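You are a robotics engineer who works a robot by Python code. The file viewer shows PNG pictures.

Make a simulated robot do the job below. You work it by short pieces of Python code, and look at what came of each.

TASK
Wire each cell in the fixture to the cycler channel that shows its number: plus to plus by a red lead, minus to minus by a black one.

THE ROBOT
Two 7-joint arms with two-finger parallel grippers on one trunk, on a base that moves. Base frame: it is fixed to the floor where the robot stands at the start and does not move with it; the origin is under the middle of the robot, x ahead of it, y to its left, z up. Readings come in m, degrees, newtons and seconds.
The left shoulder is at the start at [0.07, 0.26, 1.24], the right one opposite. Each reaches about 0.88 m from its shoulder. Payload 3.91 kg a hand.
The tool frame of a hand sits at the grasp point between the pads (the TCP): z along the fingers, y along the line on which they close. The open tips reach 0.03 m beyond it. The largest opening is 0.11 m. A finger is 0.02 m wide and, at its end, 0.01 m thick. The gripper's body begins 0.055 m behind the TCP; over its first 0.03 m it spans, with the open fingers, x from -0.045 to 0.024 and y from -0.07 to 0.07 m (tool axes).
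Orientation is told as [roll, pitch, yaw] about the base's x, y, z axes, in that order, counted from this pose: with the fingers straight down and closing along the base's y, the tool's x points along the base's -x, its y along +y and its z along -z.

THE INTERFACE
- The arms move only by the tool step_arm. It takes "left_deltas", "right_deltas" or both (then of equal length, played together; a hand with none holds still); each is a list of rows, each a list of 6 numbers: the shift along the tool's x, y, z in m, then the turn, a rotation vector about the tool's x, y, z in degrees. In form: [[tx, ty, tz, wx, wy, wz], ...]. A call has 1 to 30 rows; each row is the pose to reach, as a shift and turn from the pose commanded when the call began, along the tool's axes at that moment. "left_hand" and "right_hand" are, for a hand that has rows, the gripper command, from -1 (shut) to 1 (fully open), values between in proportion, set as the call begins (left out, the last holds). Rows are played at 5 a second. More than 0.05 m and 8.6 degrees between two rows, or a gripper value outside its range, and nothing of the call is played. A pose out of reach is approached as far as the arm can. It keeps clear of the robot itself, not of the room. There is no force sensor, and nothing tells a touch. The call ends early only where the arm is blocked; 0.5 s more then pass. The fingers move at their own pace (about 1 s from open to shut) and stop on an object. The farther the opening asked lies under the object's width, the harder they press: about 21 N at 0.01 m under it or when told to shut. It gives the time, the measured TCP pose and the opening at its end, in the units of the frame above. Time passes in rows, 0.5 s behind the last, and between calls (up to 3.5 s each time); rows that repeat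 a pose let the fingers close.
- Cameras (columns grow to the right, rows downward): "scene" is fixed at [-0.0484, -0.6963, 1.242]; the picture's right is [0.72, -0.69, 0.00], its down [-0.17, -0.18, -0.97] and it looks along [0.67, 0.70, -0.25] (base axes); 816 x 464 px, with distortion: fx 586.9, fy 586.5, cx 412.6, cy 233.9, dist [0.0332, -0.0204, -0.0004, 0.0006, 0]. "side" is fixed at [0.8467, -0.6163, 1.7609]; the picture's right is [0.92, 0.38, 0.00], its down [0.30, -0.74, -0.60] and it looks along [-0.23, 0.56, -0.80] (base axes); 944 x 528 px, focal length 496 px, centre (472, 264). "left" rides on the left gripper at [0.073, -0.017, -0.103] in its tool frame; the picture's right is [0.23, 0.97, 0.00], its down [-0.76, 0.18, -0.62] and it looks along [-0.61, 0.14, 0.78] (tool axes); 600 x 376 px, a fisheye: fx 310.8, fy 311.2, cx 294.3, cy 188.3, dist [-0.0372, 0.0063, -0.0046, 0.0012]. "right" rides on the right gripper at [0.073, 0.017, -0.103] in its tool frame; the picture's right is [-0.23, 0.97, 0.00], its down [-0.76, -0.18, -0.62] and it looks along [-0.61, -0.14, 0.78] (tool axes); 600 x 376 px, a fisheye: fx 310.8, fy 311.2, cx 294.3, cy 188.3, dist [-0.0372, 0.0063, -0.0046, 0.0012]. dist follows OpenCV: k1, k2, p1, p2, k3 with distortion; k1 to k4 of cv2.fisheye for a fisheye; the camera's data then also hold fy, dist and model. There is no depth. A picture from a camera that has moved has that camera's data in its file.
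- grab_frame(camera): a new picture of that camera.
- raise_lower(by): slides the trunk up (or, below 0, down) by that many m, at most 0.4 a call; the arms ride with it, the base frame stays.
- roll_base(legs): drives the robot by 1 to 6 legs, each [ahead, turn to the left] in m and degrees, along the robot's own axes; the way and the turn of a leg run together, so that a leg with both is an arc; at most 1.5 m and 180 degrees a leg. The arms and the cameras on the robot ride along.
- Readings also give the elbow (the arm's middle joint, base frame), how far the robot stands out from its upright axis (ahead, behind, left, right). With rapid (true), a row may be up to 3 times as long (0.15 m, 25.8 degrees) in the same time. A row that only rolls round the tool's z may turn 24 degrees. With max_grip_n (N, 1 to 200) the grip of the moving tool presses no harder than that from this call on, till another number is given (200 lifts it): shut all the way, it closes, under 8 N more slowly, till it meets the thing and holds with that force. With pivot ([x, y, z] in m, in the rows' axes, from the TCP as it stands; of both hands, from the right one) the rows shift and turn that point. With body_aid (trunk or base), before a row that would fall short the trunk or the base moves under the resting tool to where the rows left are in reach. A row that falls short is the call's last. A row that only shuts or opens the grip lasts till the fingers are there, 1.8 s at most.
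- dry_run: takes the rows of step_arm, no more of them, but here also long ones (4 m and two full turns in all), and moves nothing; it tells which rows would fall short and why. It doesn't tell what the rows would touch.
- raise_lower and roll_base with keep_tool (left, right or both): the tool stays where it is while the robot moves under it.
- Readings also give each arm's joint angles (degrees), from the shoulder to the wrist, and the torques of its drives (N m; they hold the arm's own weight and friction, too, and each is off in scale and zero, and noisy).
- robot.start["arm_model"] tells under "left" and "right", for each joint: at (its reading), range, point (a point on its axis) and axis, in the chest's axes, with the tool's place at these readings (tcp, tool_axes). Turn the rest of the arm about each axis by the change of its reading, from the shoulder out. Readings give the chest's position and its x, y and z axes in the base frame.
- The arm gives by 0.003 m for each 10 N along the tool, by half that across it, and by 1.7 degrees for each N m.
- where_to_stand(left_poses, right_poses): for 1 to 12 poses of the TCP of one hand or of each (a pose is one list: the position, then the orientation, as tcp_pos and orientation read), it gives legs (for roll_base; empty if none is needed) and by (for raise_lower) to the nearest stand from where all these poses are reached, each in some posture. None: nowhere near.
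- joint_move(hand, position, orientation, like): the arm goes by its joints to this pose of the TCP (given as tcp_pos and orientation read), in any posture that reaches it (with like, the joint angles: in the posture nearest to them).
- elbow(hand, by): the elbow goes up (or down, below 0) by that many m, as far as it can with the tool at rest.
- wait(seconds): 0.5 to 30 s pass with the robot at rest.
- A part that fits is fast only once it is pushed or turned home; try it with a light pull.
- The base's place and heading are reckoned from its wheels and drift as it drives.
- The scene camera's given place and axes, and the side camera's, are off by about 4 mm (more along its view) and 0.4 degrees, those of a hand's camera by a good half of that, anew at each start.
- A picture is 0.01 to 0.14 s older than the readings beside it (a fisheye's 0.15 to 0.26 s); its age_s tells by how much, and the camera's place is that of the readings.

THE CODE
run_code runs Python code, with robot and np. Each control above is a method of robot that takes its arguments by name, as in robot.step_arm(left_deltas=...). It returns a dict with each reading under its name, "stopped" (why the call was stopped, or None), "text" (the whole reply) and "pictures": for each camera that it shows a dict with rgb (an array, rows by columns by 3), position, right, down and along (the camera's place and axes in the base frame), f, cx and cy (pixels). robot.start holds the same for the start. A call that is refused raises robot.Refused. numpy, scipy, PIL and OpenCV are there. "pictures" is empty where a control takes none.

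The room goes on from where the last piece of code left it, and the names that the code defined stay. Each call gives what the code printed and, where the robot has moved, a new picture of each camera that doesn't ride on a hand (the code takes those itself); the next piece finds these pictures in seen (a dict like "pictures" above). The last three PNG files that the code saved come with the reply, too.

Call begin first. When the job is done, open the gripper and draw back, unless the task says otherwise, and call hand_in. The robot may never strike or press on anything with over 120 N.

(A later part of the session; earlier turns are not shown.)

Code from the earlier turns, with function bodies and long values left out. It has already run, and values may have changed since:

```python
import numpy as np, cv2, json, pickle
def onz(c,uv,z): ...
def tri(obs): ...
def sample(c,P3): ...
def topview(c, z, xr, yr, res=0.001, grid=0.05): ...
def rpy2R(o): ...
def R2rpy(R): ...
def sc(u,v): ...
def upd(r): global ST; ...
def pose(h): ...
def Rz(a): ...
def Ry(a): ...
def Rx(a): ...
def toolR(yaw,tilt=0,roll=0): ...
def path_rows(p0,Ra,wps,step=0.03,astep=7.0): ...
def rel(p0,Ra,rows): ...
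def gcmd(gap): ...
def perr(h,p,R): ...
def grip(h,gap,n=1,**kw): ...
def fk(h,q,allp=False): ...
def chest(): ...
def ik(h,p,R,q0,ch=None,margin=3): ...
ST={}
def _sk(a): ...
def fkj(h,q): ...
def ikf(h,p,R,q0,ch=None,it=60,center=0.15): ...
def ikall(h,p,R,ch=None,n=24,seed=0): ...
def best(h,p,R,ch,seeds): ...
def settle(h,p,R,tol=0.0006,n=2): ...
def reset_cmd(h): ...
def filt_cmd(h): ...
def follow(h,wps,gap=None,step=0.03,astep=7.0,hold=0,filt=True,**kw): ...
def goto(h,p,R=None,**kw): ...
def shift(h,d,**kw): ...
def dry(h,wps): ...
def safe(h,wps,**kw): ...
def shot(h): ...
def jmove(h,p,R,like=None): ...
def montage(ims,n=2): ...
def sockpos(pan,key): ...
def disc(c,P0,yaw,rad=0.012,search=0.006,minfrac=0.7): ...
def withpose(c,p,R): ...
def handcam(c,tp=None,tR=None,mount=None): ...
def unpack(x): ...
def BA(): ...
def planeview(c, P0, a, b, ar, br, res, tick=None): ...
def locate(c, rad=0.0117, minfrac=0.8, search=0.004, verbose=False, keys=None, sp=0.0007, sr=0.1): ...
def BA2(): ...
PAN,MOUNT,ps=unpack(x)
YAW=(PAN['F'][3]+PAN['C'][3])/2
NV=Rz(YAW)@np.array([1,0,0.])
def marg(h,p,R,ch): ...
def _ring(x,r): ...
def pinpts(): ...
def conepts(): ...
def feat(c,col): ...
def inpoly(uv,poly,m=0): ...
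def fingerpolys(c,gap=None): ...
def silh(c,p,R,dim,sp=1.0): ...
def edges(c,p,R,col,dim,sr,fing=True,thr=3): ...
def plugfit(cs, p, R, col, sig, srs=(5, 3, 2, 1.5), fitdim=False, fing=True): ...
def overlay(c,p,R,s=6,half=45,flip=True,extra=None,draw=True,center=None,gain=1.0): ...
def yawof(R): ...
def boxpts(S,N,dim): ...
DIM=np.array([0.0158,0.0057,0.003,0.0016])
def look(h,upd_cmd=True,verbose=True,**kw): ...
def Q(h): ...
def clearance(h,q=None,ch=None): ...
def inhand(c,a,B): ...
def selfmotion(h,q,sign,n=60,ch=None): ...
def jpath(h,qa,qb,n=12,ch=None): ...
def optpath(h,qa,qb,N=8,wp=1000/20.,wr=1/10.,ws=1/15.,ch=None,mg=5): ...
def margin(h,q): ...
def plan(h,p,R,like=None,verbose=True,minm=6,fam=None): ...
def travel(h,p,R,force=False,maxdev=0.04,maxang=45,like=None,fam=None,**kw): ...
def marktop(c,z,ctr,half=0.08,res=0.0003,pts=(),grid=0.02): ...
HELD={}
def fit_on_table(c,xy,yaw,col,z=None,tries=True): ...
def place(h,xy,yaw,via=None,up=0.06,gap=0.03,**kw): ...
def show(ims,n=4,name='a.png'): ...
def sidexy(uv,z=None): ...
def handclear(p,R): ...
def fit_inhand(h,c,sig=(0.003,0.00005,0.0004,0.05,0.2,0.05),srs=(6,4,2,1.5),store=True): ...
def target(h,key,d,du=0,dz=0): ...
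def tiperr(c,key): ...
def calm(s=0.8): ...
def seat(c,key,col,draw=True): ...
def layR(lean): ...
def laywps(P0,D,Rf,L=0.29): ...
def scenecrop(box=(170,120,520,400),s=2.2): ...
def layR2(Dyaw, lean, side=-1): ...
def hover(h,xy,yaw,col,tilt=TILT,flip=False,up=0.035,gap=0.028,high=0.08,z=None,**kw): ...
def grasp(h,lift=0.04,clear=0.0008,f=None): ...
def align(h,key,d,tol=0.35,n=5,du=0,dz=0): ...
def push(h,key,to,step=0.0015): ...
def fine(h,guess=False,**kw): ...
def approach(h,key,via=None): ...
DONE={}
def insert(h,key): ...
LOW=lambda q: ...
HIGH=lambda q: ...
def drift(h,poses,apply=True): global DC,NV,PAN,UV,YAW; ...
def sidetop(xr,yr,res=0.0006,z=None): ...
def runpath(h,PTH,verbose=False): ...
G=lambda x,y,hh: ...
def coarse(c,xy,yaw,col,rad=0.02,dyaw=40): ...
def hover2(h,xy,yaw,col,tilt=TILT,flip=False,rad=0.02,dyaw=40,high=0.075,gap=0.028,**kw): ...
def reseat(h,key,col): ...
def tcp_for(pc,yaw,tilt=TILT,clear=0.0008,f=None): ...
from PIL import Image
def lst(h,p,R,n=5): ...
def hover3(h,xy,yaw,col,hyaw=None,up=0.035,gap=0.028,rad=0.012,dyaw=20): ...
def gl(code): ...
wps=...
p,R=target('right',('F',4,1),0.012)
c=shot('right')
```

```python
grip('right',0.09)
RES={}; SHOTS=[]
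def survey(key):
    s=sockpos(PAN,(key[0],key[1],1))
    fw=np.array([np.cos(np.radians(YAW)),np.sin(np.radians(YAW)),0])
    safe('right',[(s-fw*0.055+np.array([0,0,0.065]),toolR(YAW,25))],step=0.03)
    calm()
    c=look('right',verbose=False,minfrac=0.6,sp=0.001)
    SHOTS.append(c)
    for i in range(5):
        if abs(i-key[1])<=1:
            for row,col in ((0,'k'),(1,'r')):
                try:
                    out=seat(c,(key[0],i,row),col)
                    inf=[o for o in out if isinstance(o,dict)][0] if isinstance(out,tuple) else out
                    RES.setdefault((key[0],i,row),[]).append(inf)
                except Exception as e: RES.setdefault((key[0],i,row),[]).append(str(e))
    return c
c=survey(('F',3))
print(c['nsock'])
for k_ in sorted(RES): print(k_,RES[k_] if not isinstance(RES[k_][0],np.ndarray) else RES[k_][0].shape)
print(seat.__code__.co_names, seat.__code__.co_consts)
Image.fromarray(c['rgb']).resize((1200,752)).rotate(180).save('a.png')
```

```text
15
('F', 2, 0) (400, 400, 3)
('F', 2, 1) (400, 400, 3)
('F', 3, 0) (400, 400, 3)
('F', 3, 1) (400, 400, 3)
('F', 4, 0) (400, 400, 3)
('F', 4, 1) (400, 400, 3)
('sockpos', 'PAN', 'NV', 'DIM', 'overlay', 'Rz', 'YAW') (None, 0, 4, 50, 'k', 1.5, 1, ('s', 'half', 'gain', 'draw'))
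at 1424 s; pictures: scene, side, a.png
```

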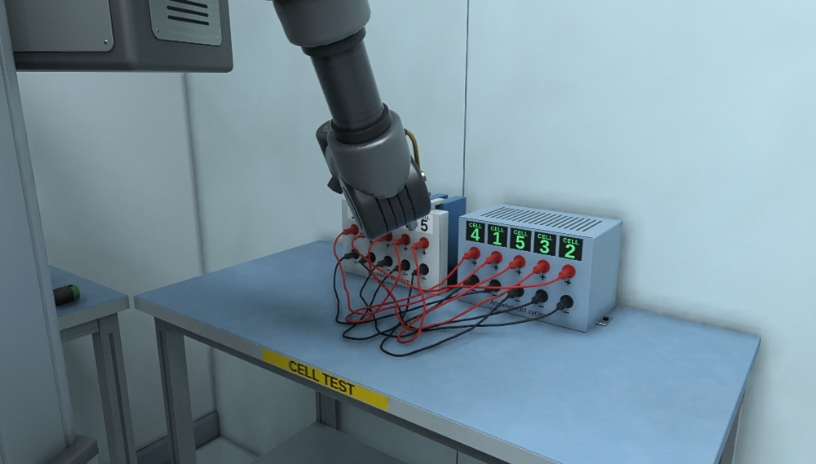

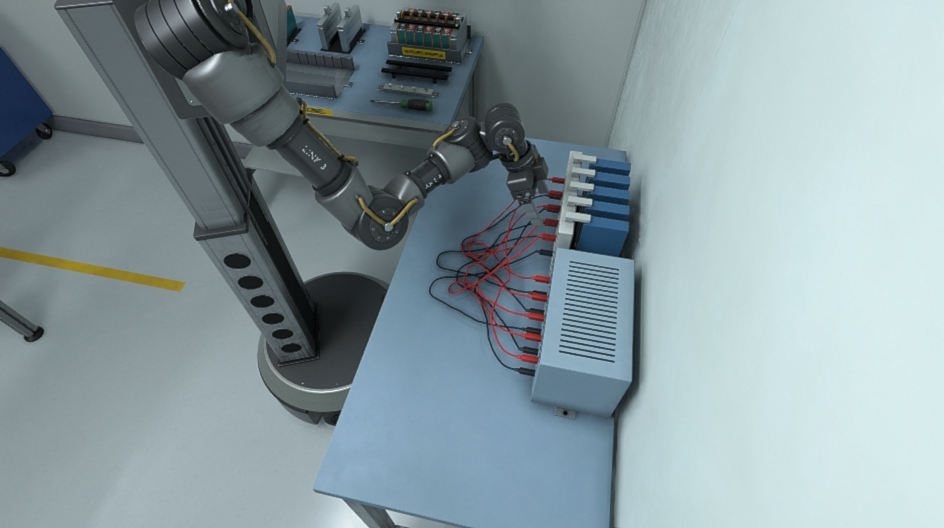

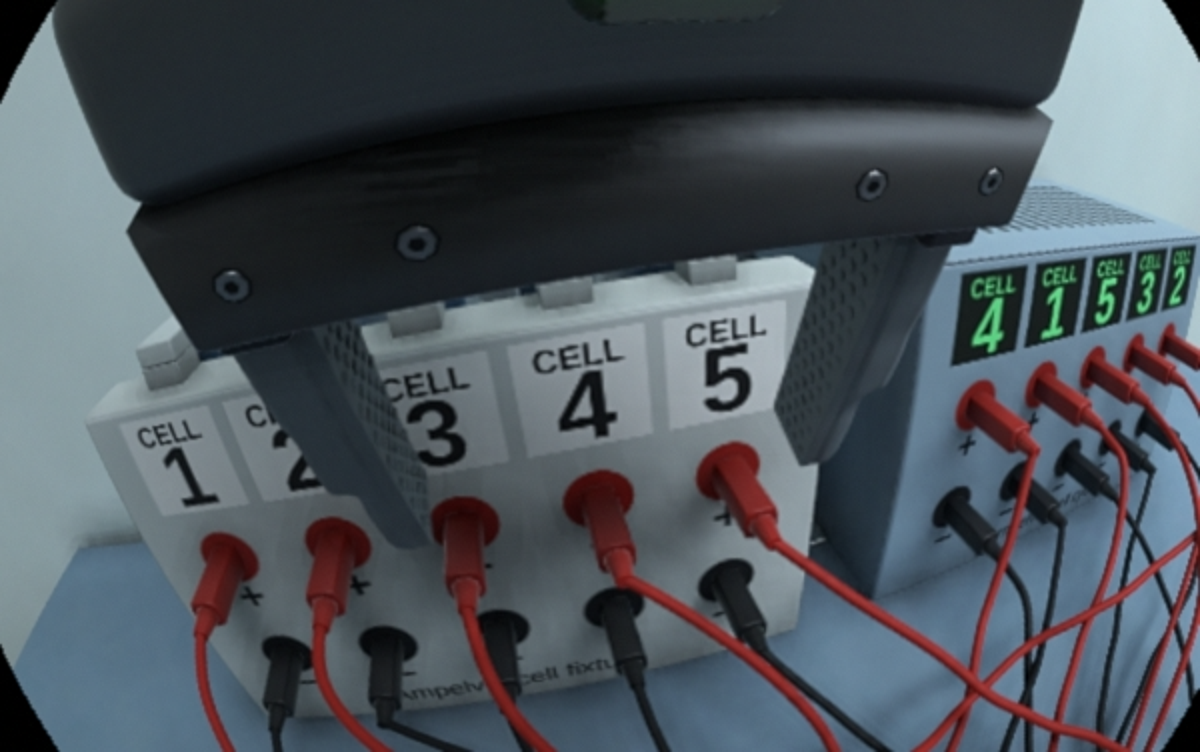

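```python
print(NV,DIM)
VIEW={('F',3):SHOTS[0]}
for key in [('F',2),('F',1),('F',0),('F',4),('C',0),('C',1),('C',2),('C',3),('C',4)]:
    try:
        VIEW[key]=survey(key)
    except Exception as e: print(key,e)
sgn=1 if NV[0]<0 else -1
OUT={}
for P_ in 'FC':
    for i in range(5):
        for row,col in ((0,'k'),(1,'r')):
            vals=[]
            for j in (i-1,i,i+1):
                if (P_,j) in VIEW:
                    try:
                        pc=sockpos(PAN,(P_,i,row))+sgn*NV*DIM[0]
                        o=plugfit([VIEW[(P_,j)]],pc,Rz(YAW),col,(0.003,0.0003,0.0003,3,1,1),srs=(3,2,1.5))
                        inf=[x for x in o if isinstance(x,dict)][0]
                        vals.append((round(float(inf['d'][0]),1),inf['n']))
                    except Exception as e: vals.append(str(e)[:30])
            OUT[(P_,i,row)]=vals; print(P_,i,row,vals)
for P_,nm in (('F','a.png'),('C','b.png')):
    rows=[]
    for row,col in ((1,'r'),(0,'k')):
        rows.append(np.hstack([seat(VIEW[(P_,i)],(P_,i,row),col)[40:360,50:350] for i in range(5)]))
    Image.fromarray(np.vstack(rows)).save(nm)
```

```text
[0.9826 0.186  0.    ] [0.0158 0.0057 0.003  0.0016]
F 0 0 [(0.5, 67), (0.9, 57)]
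F 0 1 [(0.9, 55), (1.1, 70)]
F 1 0 [(1.1, 54), (1.0, 64), (1.1, 59)]
F 1 1 [(1.1, 52), (1.1, 65), (1.2, 70)]
F 2 0 [(0.7, 61), (0.3, 63), (0.5, 60)]
F 2 1 [(1.2, 53), (1.2, 56), (1.2, 64)]
F 3 0 [(0.7, 62), (1.0, 56), (1.1, 70)]
F 3 1 [(1.1, 51), (0.9, 59), (1.1, 69)]
F 4 0 [(1.0, 64), (1.0, 61)]
F 4 1 [(1.4, 50), (1.2, 61)]
C 0 0 [(1.1, 64), (0.9, 63)]
C 0 1 [(1.0, 63), (0.9, 59)]
C 1 0 [(1.1, 60), (1.1, 61), (1.0, 61)]
C 1 1 [(1.2, 50), (1.2, 62), (0.9, 63)]
C 2 0 [(0.9, 61), (1.1, 65), (0.7, 70)]
C 2 1 [(1.3, 51), (1.2, 62), (1.1, 59)]
C 3 0 [(0.9, 64), (0.8, 60), (1.3, 60)]
C 3 1 [(1.4, 51), (1.3, 59), (1.5, 62)]
C 4 0 [(0.8, 63), (0.5, 53)]
C 4 1 [(1.2, 53), (1.4, 62)]
at 1442 s; pictures: scene, side, a.png, b.png
```

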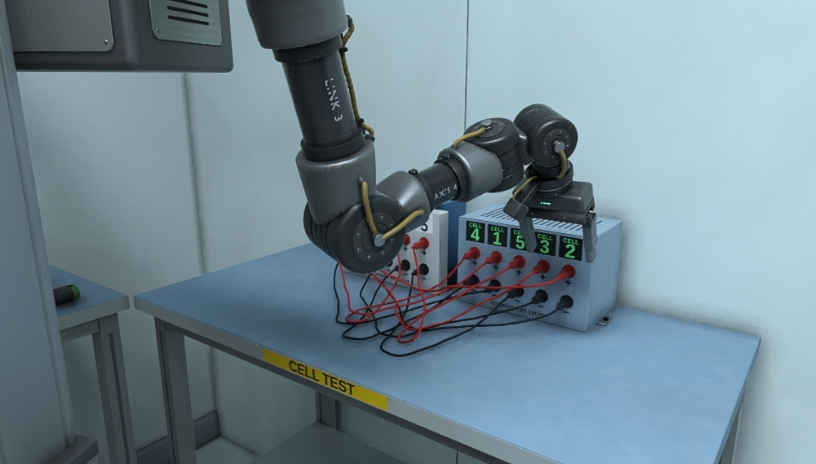

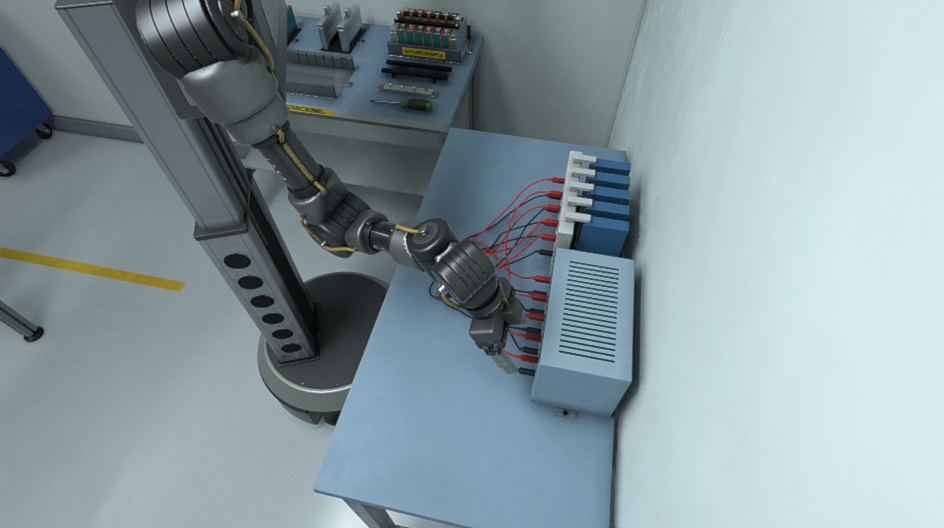

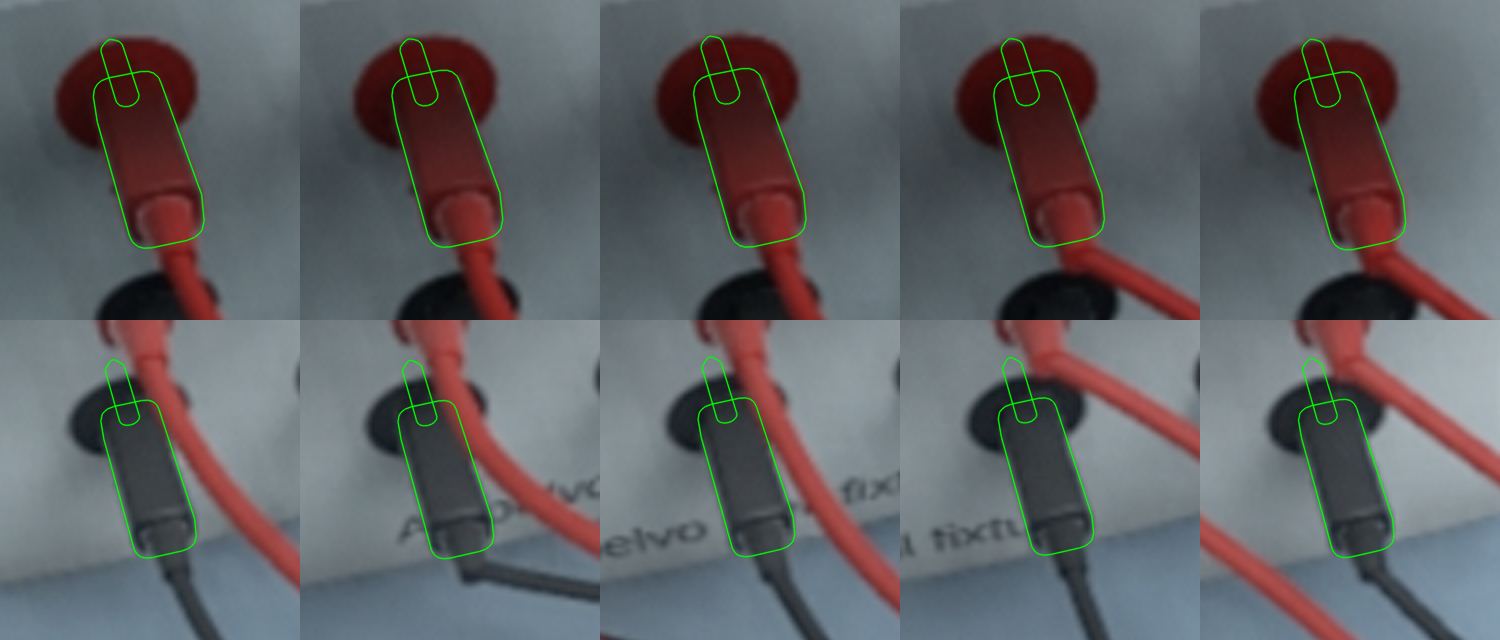

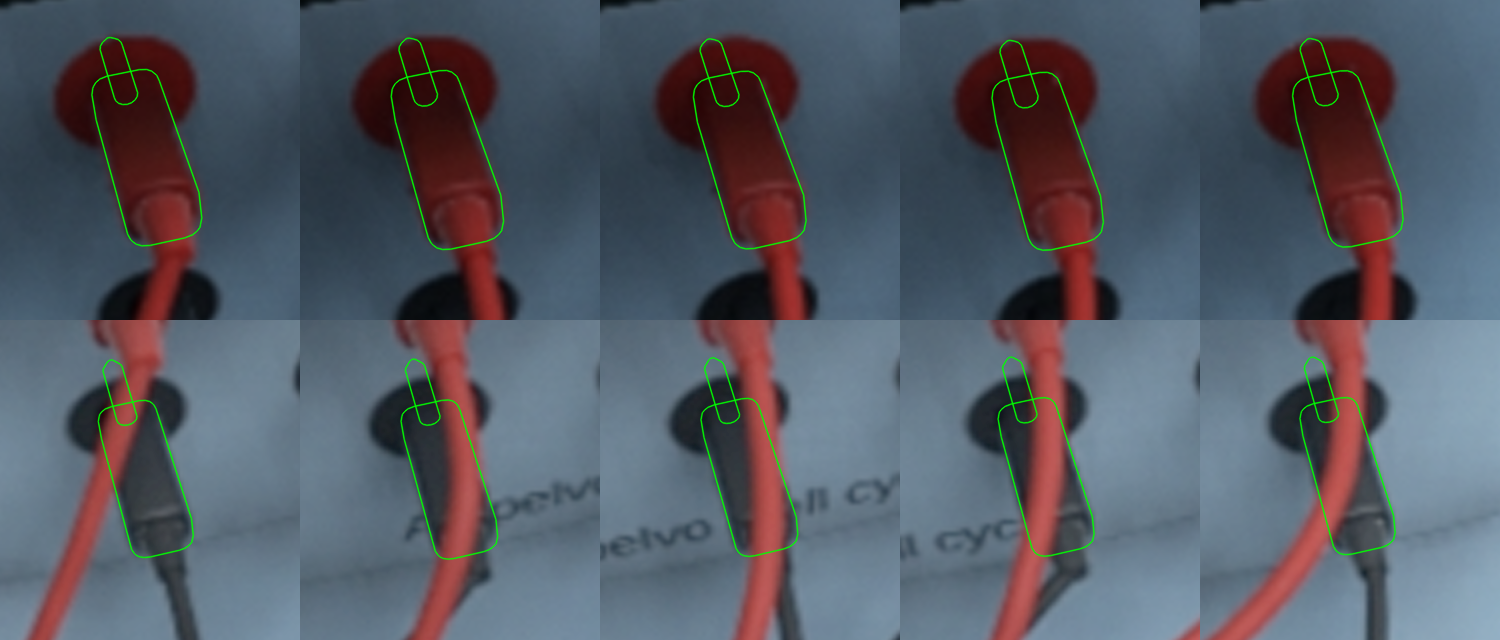

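```python
for P_ in 'FC':
    for i in range(5):
        pc=sockpos(PAN,(P_,i,0))-NV*DIM[0]
        vals=[]
        for j in range(5):
            try:
                o=plugfit([VIEW[(P_,j)]],pc+0.001*NV,Rz(YAW),'k',(0.003,0.0001,0.0001,3,0.3,0.3),srs=(2,1.5,1.2))
                inf=[x for x in o if isinstance(x,dict)][0]; vals.append(round(float(inf['d'][0])+1,1))
            except Exception as e: vals.append(None)
        o=plugfit([VIEW[(P_,j)] for j in range(5)],pc+0.001*NV,Rz(YAW),'k',(0.003,0.0003,0.0003,3,1,1),srs=(2,1.5,1.2))
        inf=[x for x in o if isinstance(x,dict)][0]
        print(P_,i,vals,'joint',np.round(inf['d']+np.array([1,0,0,0,0,0]),2),inf['n'])
rows=[]
for P_,dj in (('F',1),('F',-1),('C',1),('C',-1)):
    ims=[]
    for i in range(5):
        j=i+dj if 0<=i+dj<=4 else i-2*dj
        pc=sockpos(PAN,(P_,i,0))-NV*(DIM[0]-0.001)
        ims.append(overlay(VIEW[(P_,j)],pc,Rz(YAW),s=5,half=30,gain=1.6))
    rows.append(np.hstack(ims))
Image.fromarray(np.vstack(rows)).save('a.png')
```

```text
F 0 [0.8, 0.9, 1.1, 1.1, 1.0] joint [ 1.08  0.19 -0.05  2.5   0.59  0.86] 269
F 1 [0.9, 1.0, 1.1, 1.0, 1.4] joint [ 1.01 -0.06  0.38  3.31 -0.53 -0.33] 274
F 2 [0.8, 0.8, 0.4, 0.6, 1.0] joint [ 0.61  0.06  0.17 -1.45  1.   -0.44] 278
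F 3 [1.2, 1.1, 0.7, 1.0, 1.2] joint [ 1.22 -0.18 -0.15 -2.38  0.57 -1.  ] 295
F 4 [1.3, 0.9, 1.1, 0.9, 1.0] joint [ 1.1  -0.2  -0.13 -4.91  0.71 -1.1 ] 293
C 0 [1.3, 1.0, 1.0, 1.2, 1.3] joint [1.14 0.31 0.07 3.26 0.53 0.61] 295
C 1 [1.0, 1.2, 0.9, 0.9, 1.2] joint [ 0.88  0.08  0.53  1.33 -0.57 -0.09] 287
C 2 [0.7, 1.0, 1.1, 0.8, 1.2] joint [ 0.85 -0.03  0.38  1.82  0.07 -0.38] 290
C 3 [1.3, 1.1, 0.9, 1.0, 1.4] joint [ 0.99  0.02  0.2  -1.88  0.1  -0.46] 263
C 4 [0.8, 1.2, 1.2, 0.6, 0.7] joint [ 1.08 -0.03  0.06 -4.99 -0.25 -1.18] 272
at 1442 s; pictures: a.png
```

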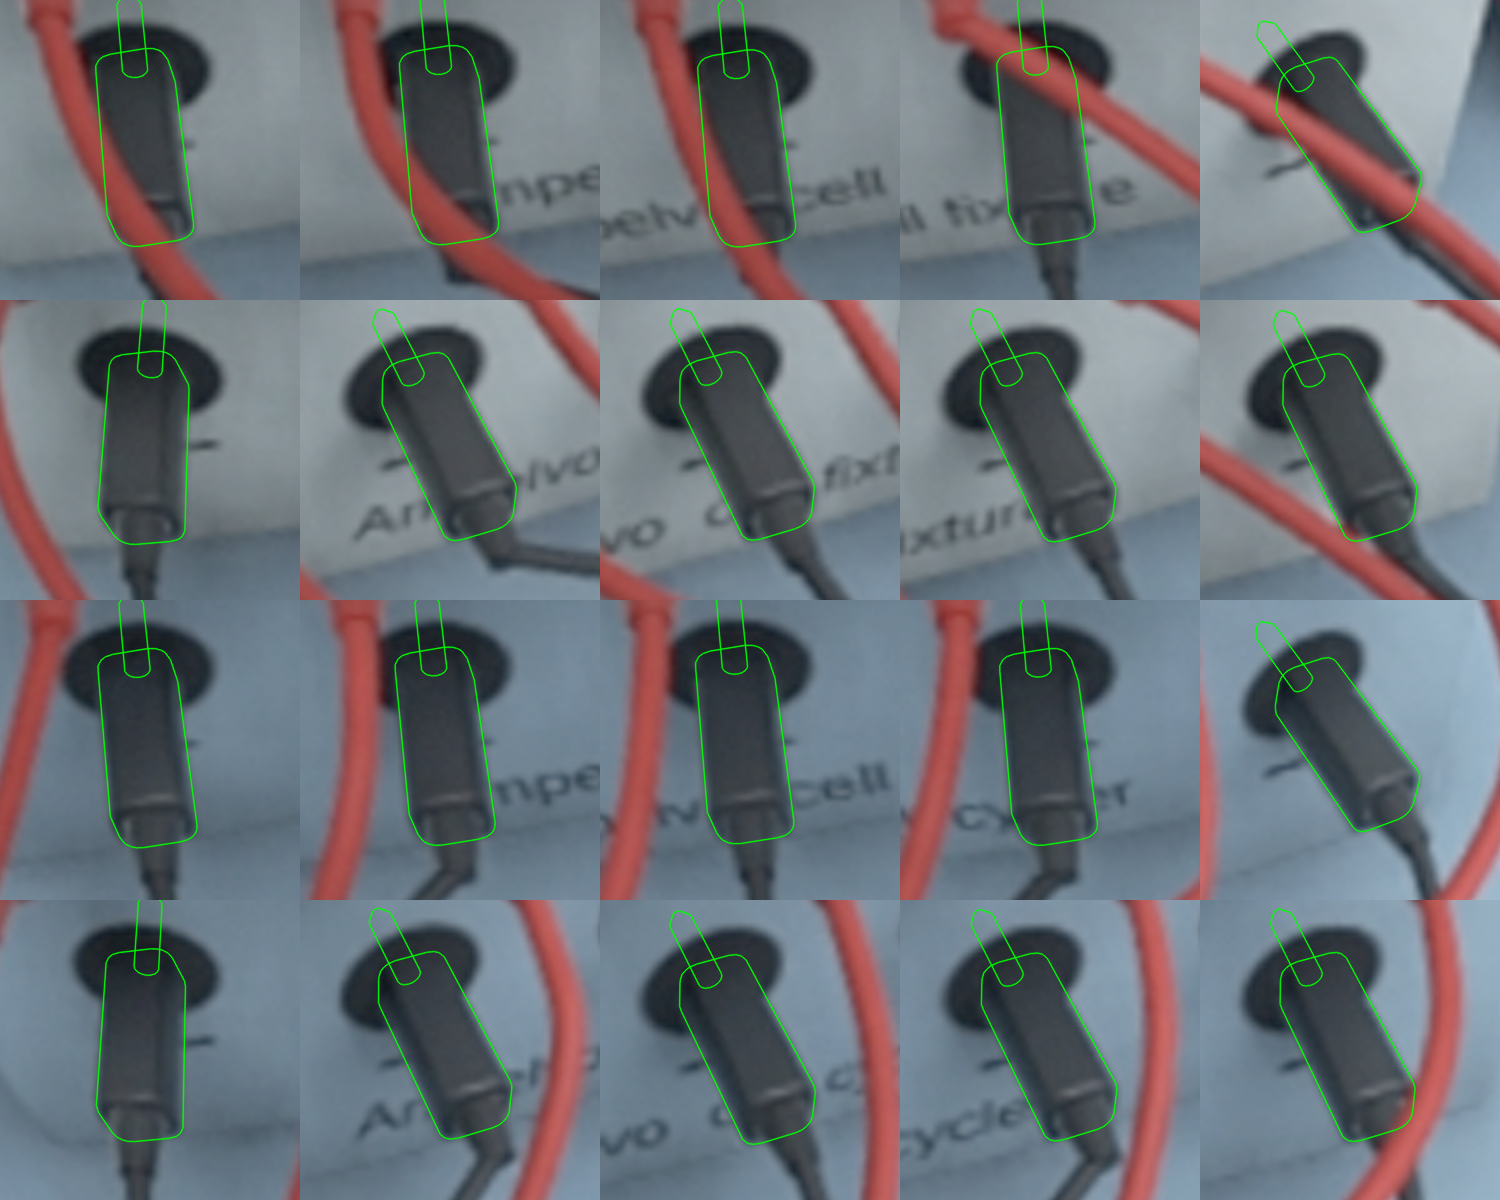

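```python
safe('right',[((0.69,-0.22,1.04),toolR(5,30))],gap=0.11)
travel('right',np.array((0.55,-0.38,1.15)),toolR(60,20),force=True,fam=HIGH,maxdev=0.07)
print(ST['left_finger_gap'],ST['right_finger_gap'])
if ST['left_finger_gap']<0.1: grip('left',0.11)
calm(3)
print(pose('right')[0],pose('left')[0],ST['left_finger_gap'],ST['right_finger_gap'])
Image.fromarray(scenecrop((300,170,650,380),3.6)).save('a.png')
s_=shot('side'); Image.fromarray(s_['rgb'][130:430,400:660]).resize((1040,1200),Image.BICUBIC).rotate(90,expand=True).save('b.png')
```

```text
plan right [ -7. 127. -85. 126.  21.   8.  70.] dev 0.056 ang 28 clear 0.189 margin 18 zmin 1.063 n 4
0.1099 0.1099
[ 0.5495 -0.3808  1.1506] [0.2014 0.4689 1.3344] 0.1099 0.1099
at 1454 s; pictures: scene, side, a.png, b.png
```

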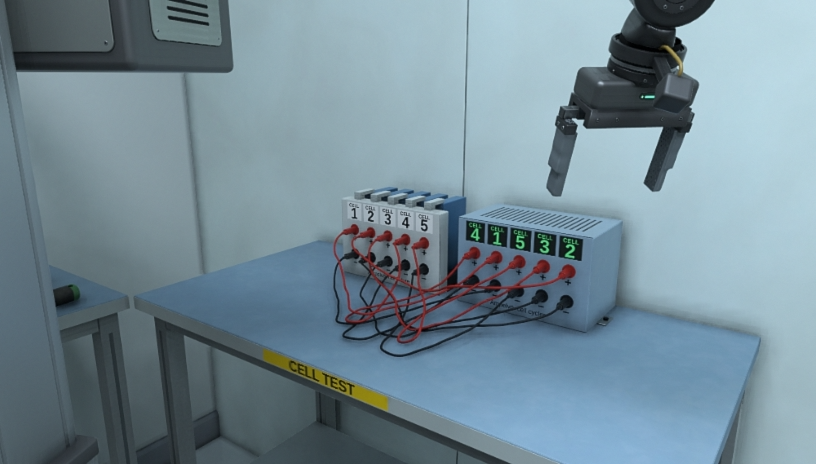

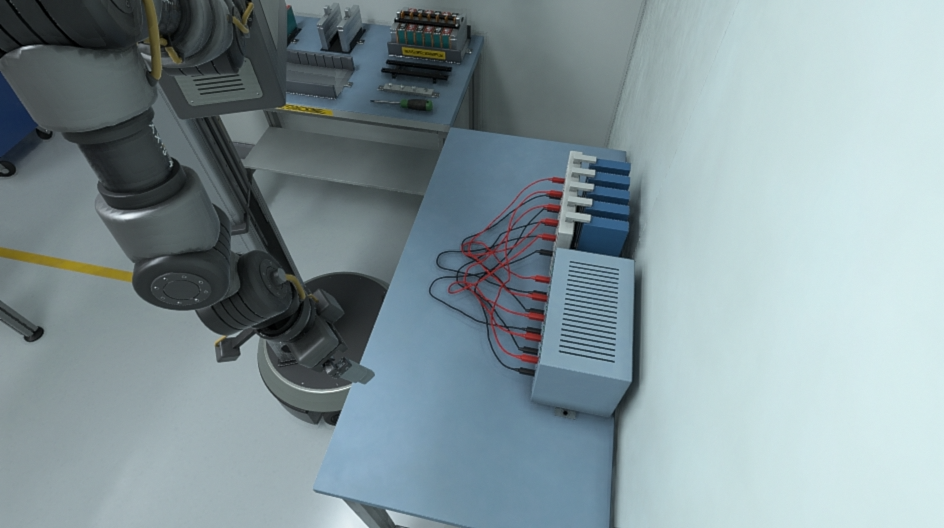

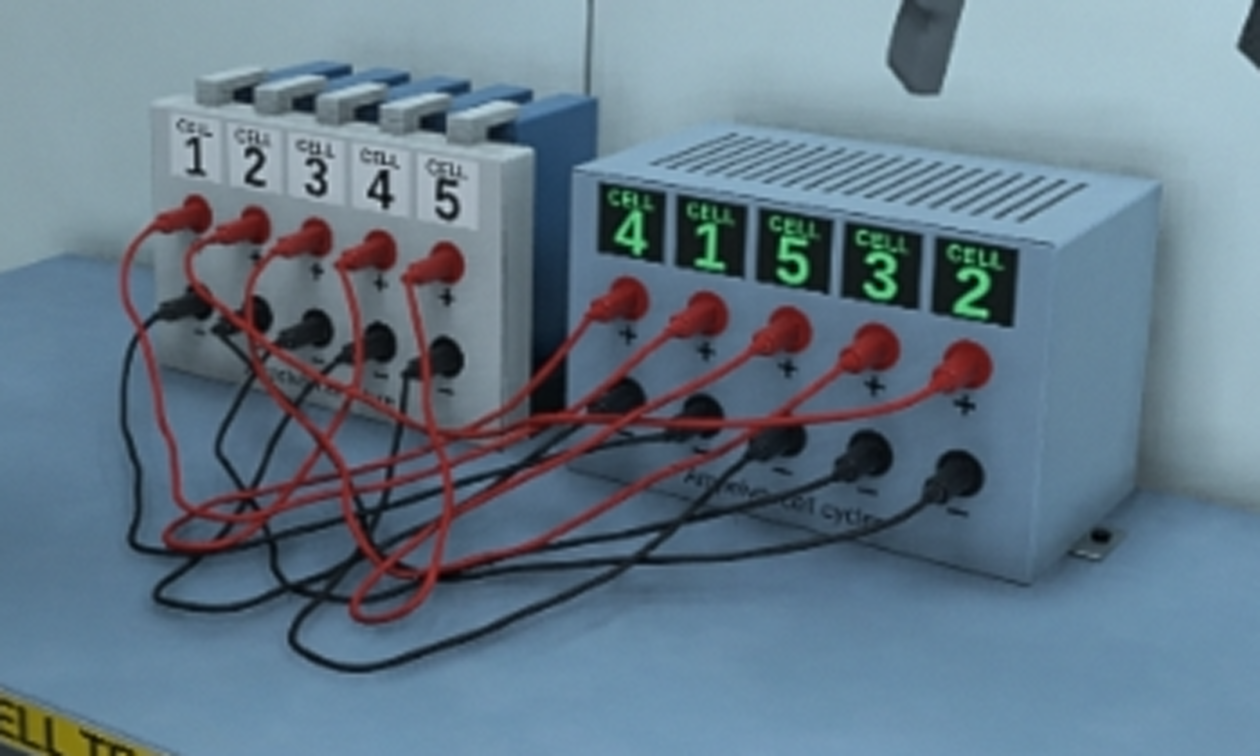

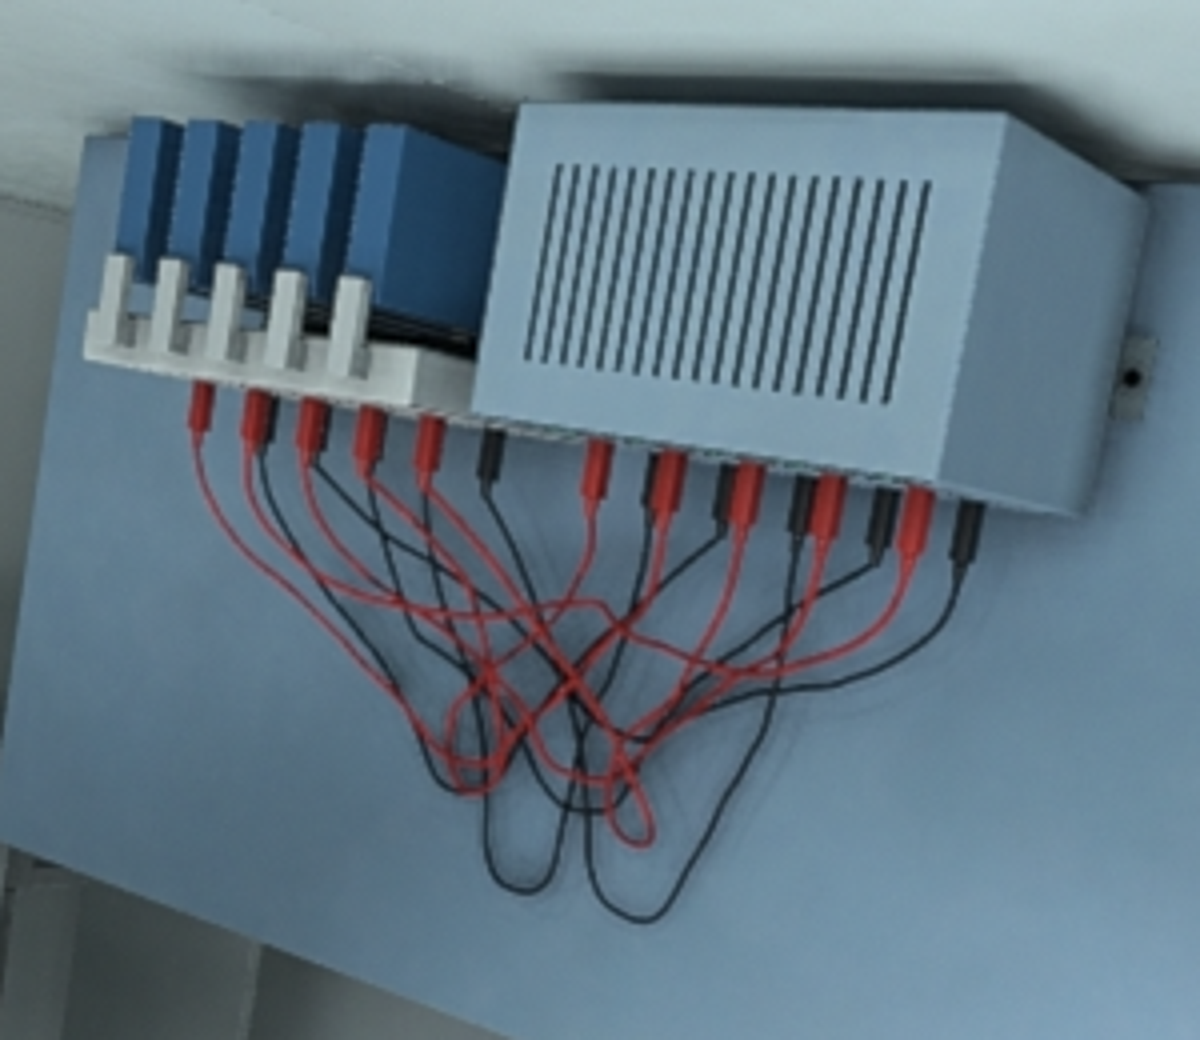

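Request:
hand_in()

```text
Handed in.
```

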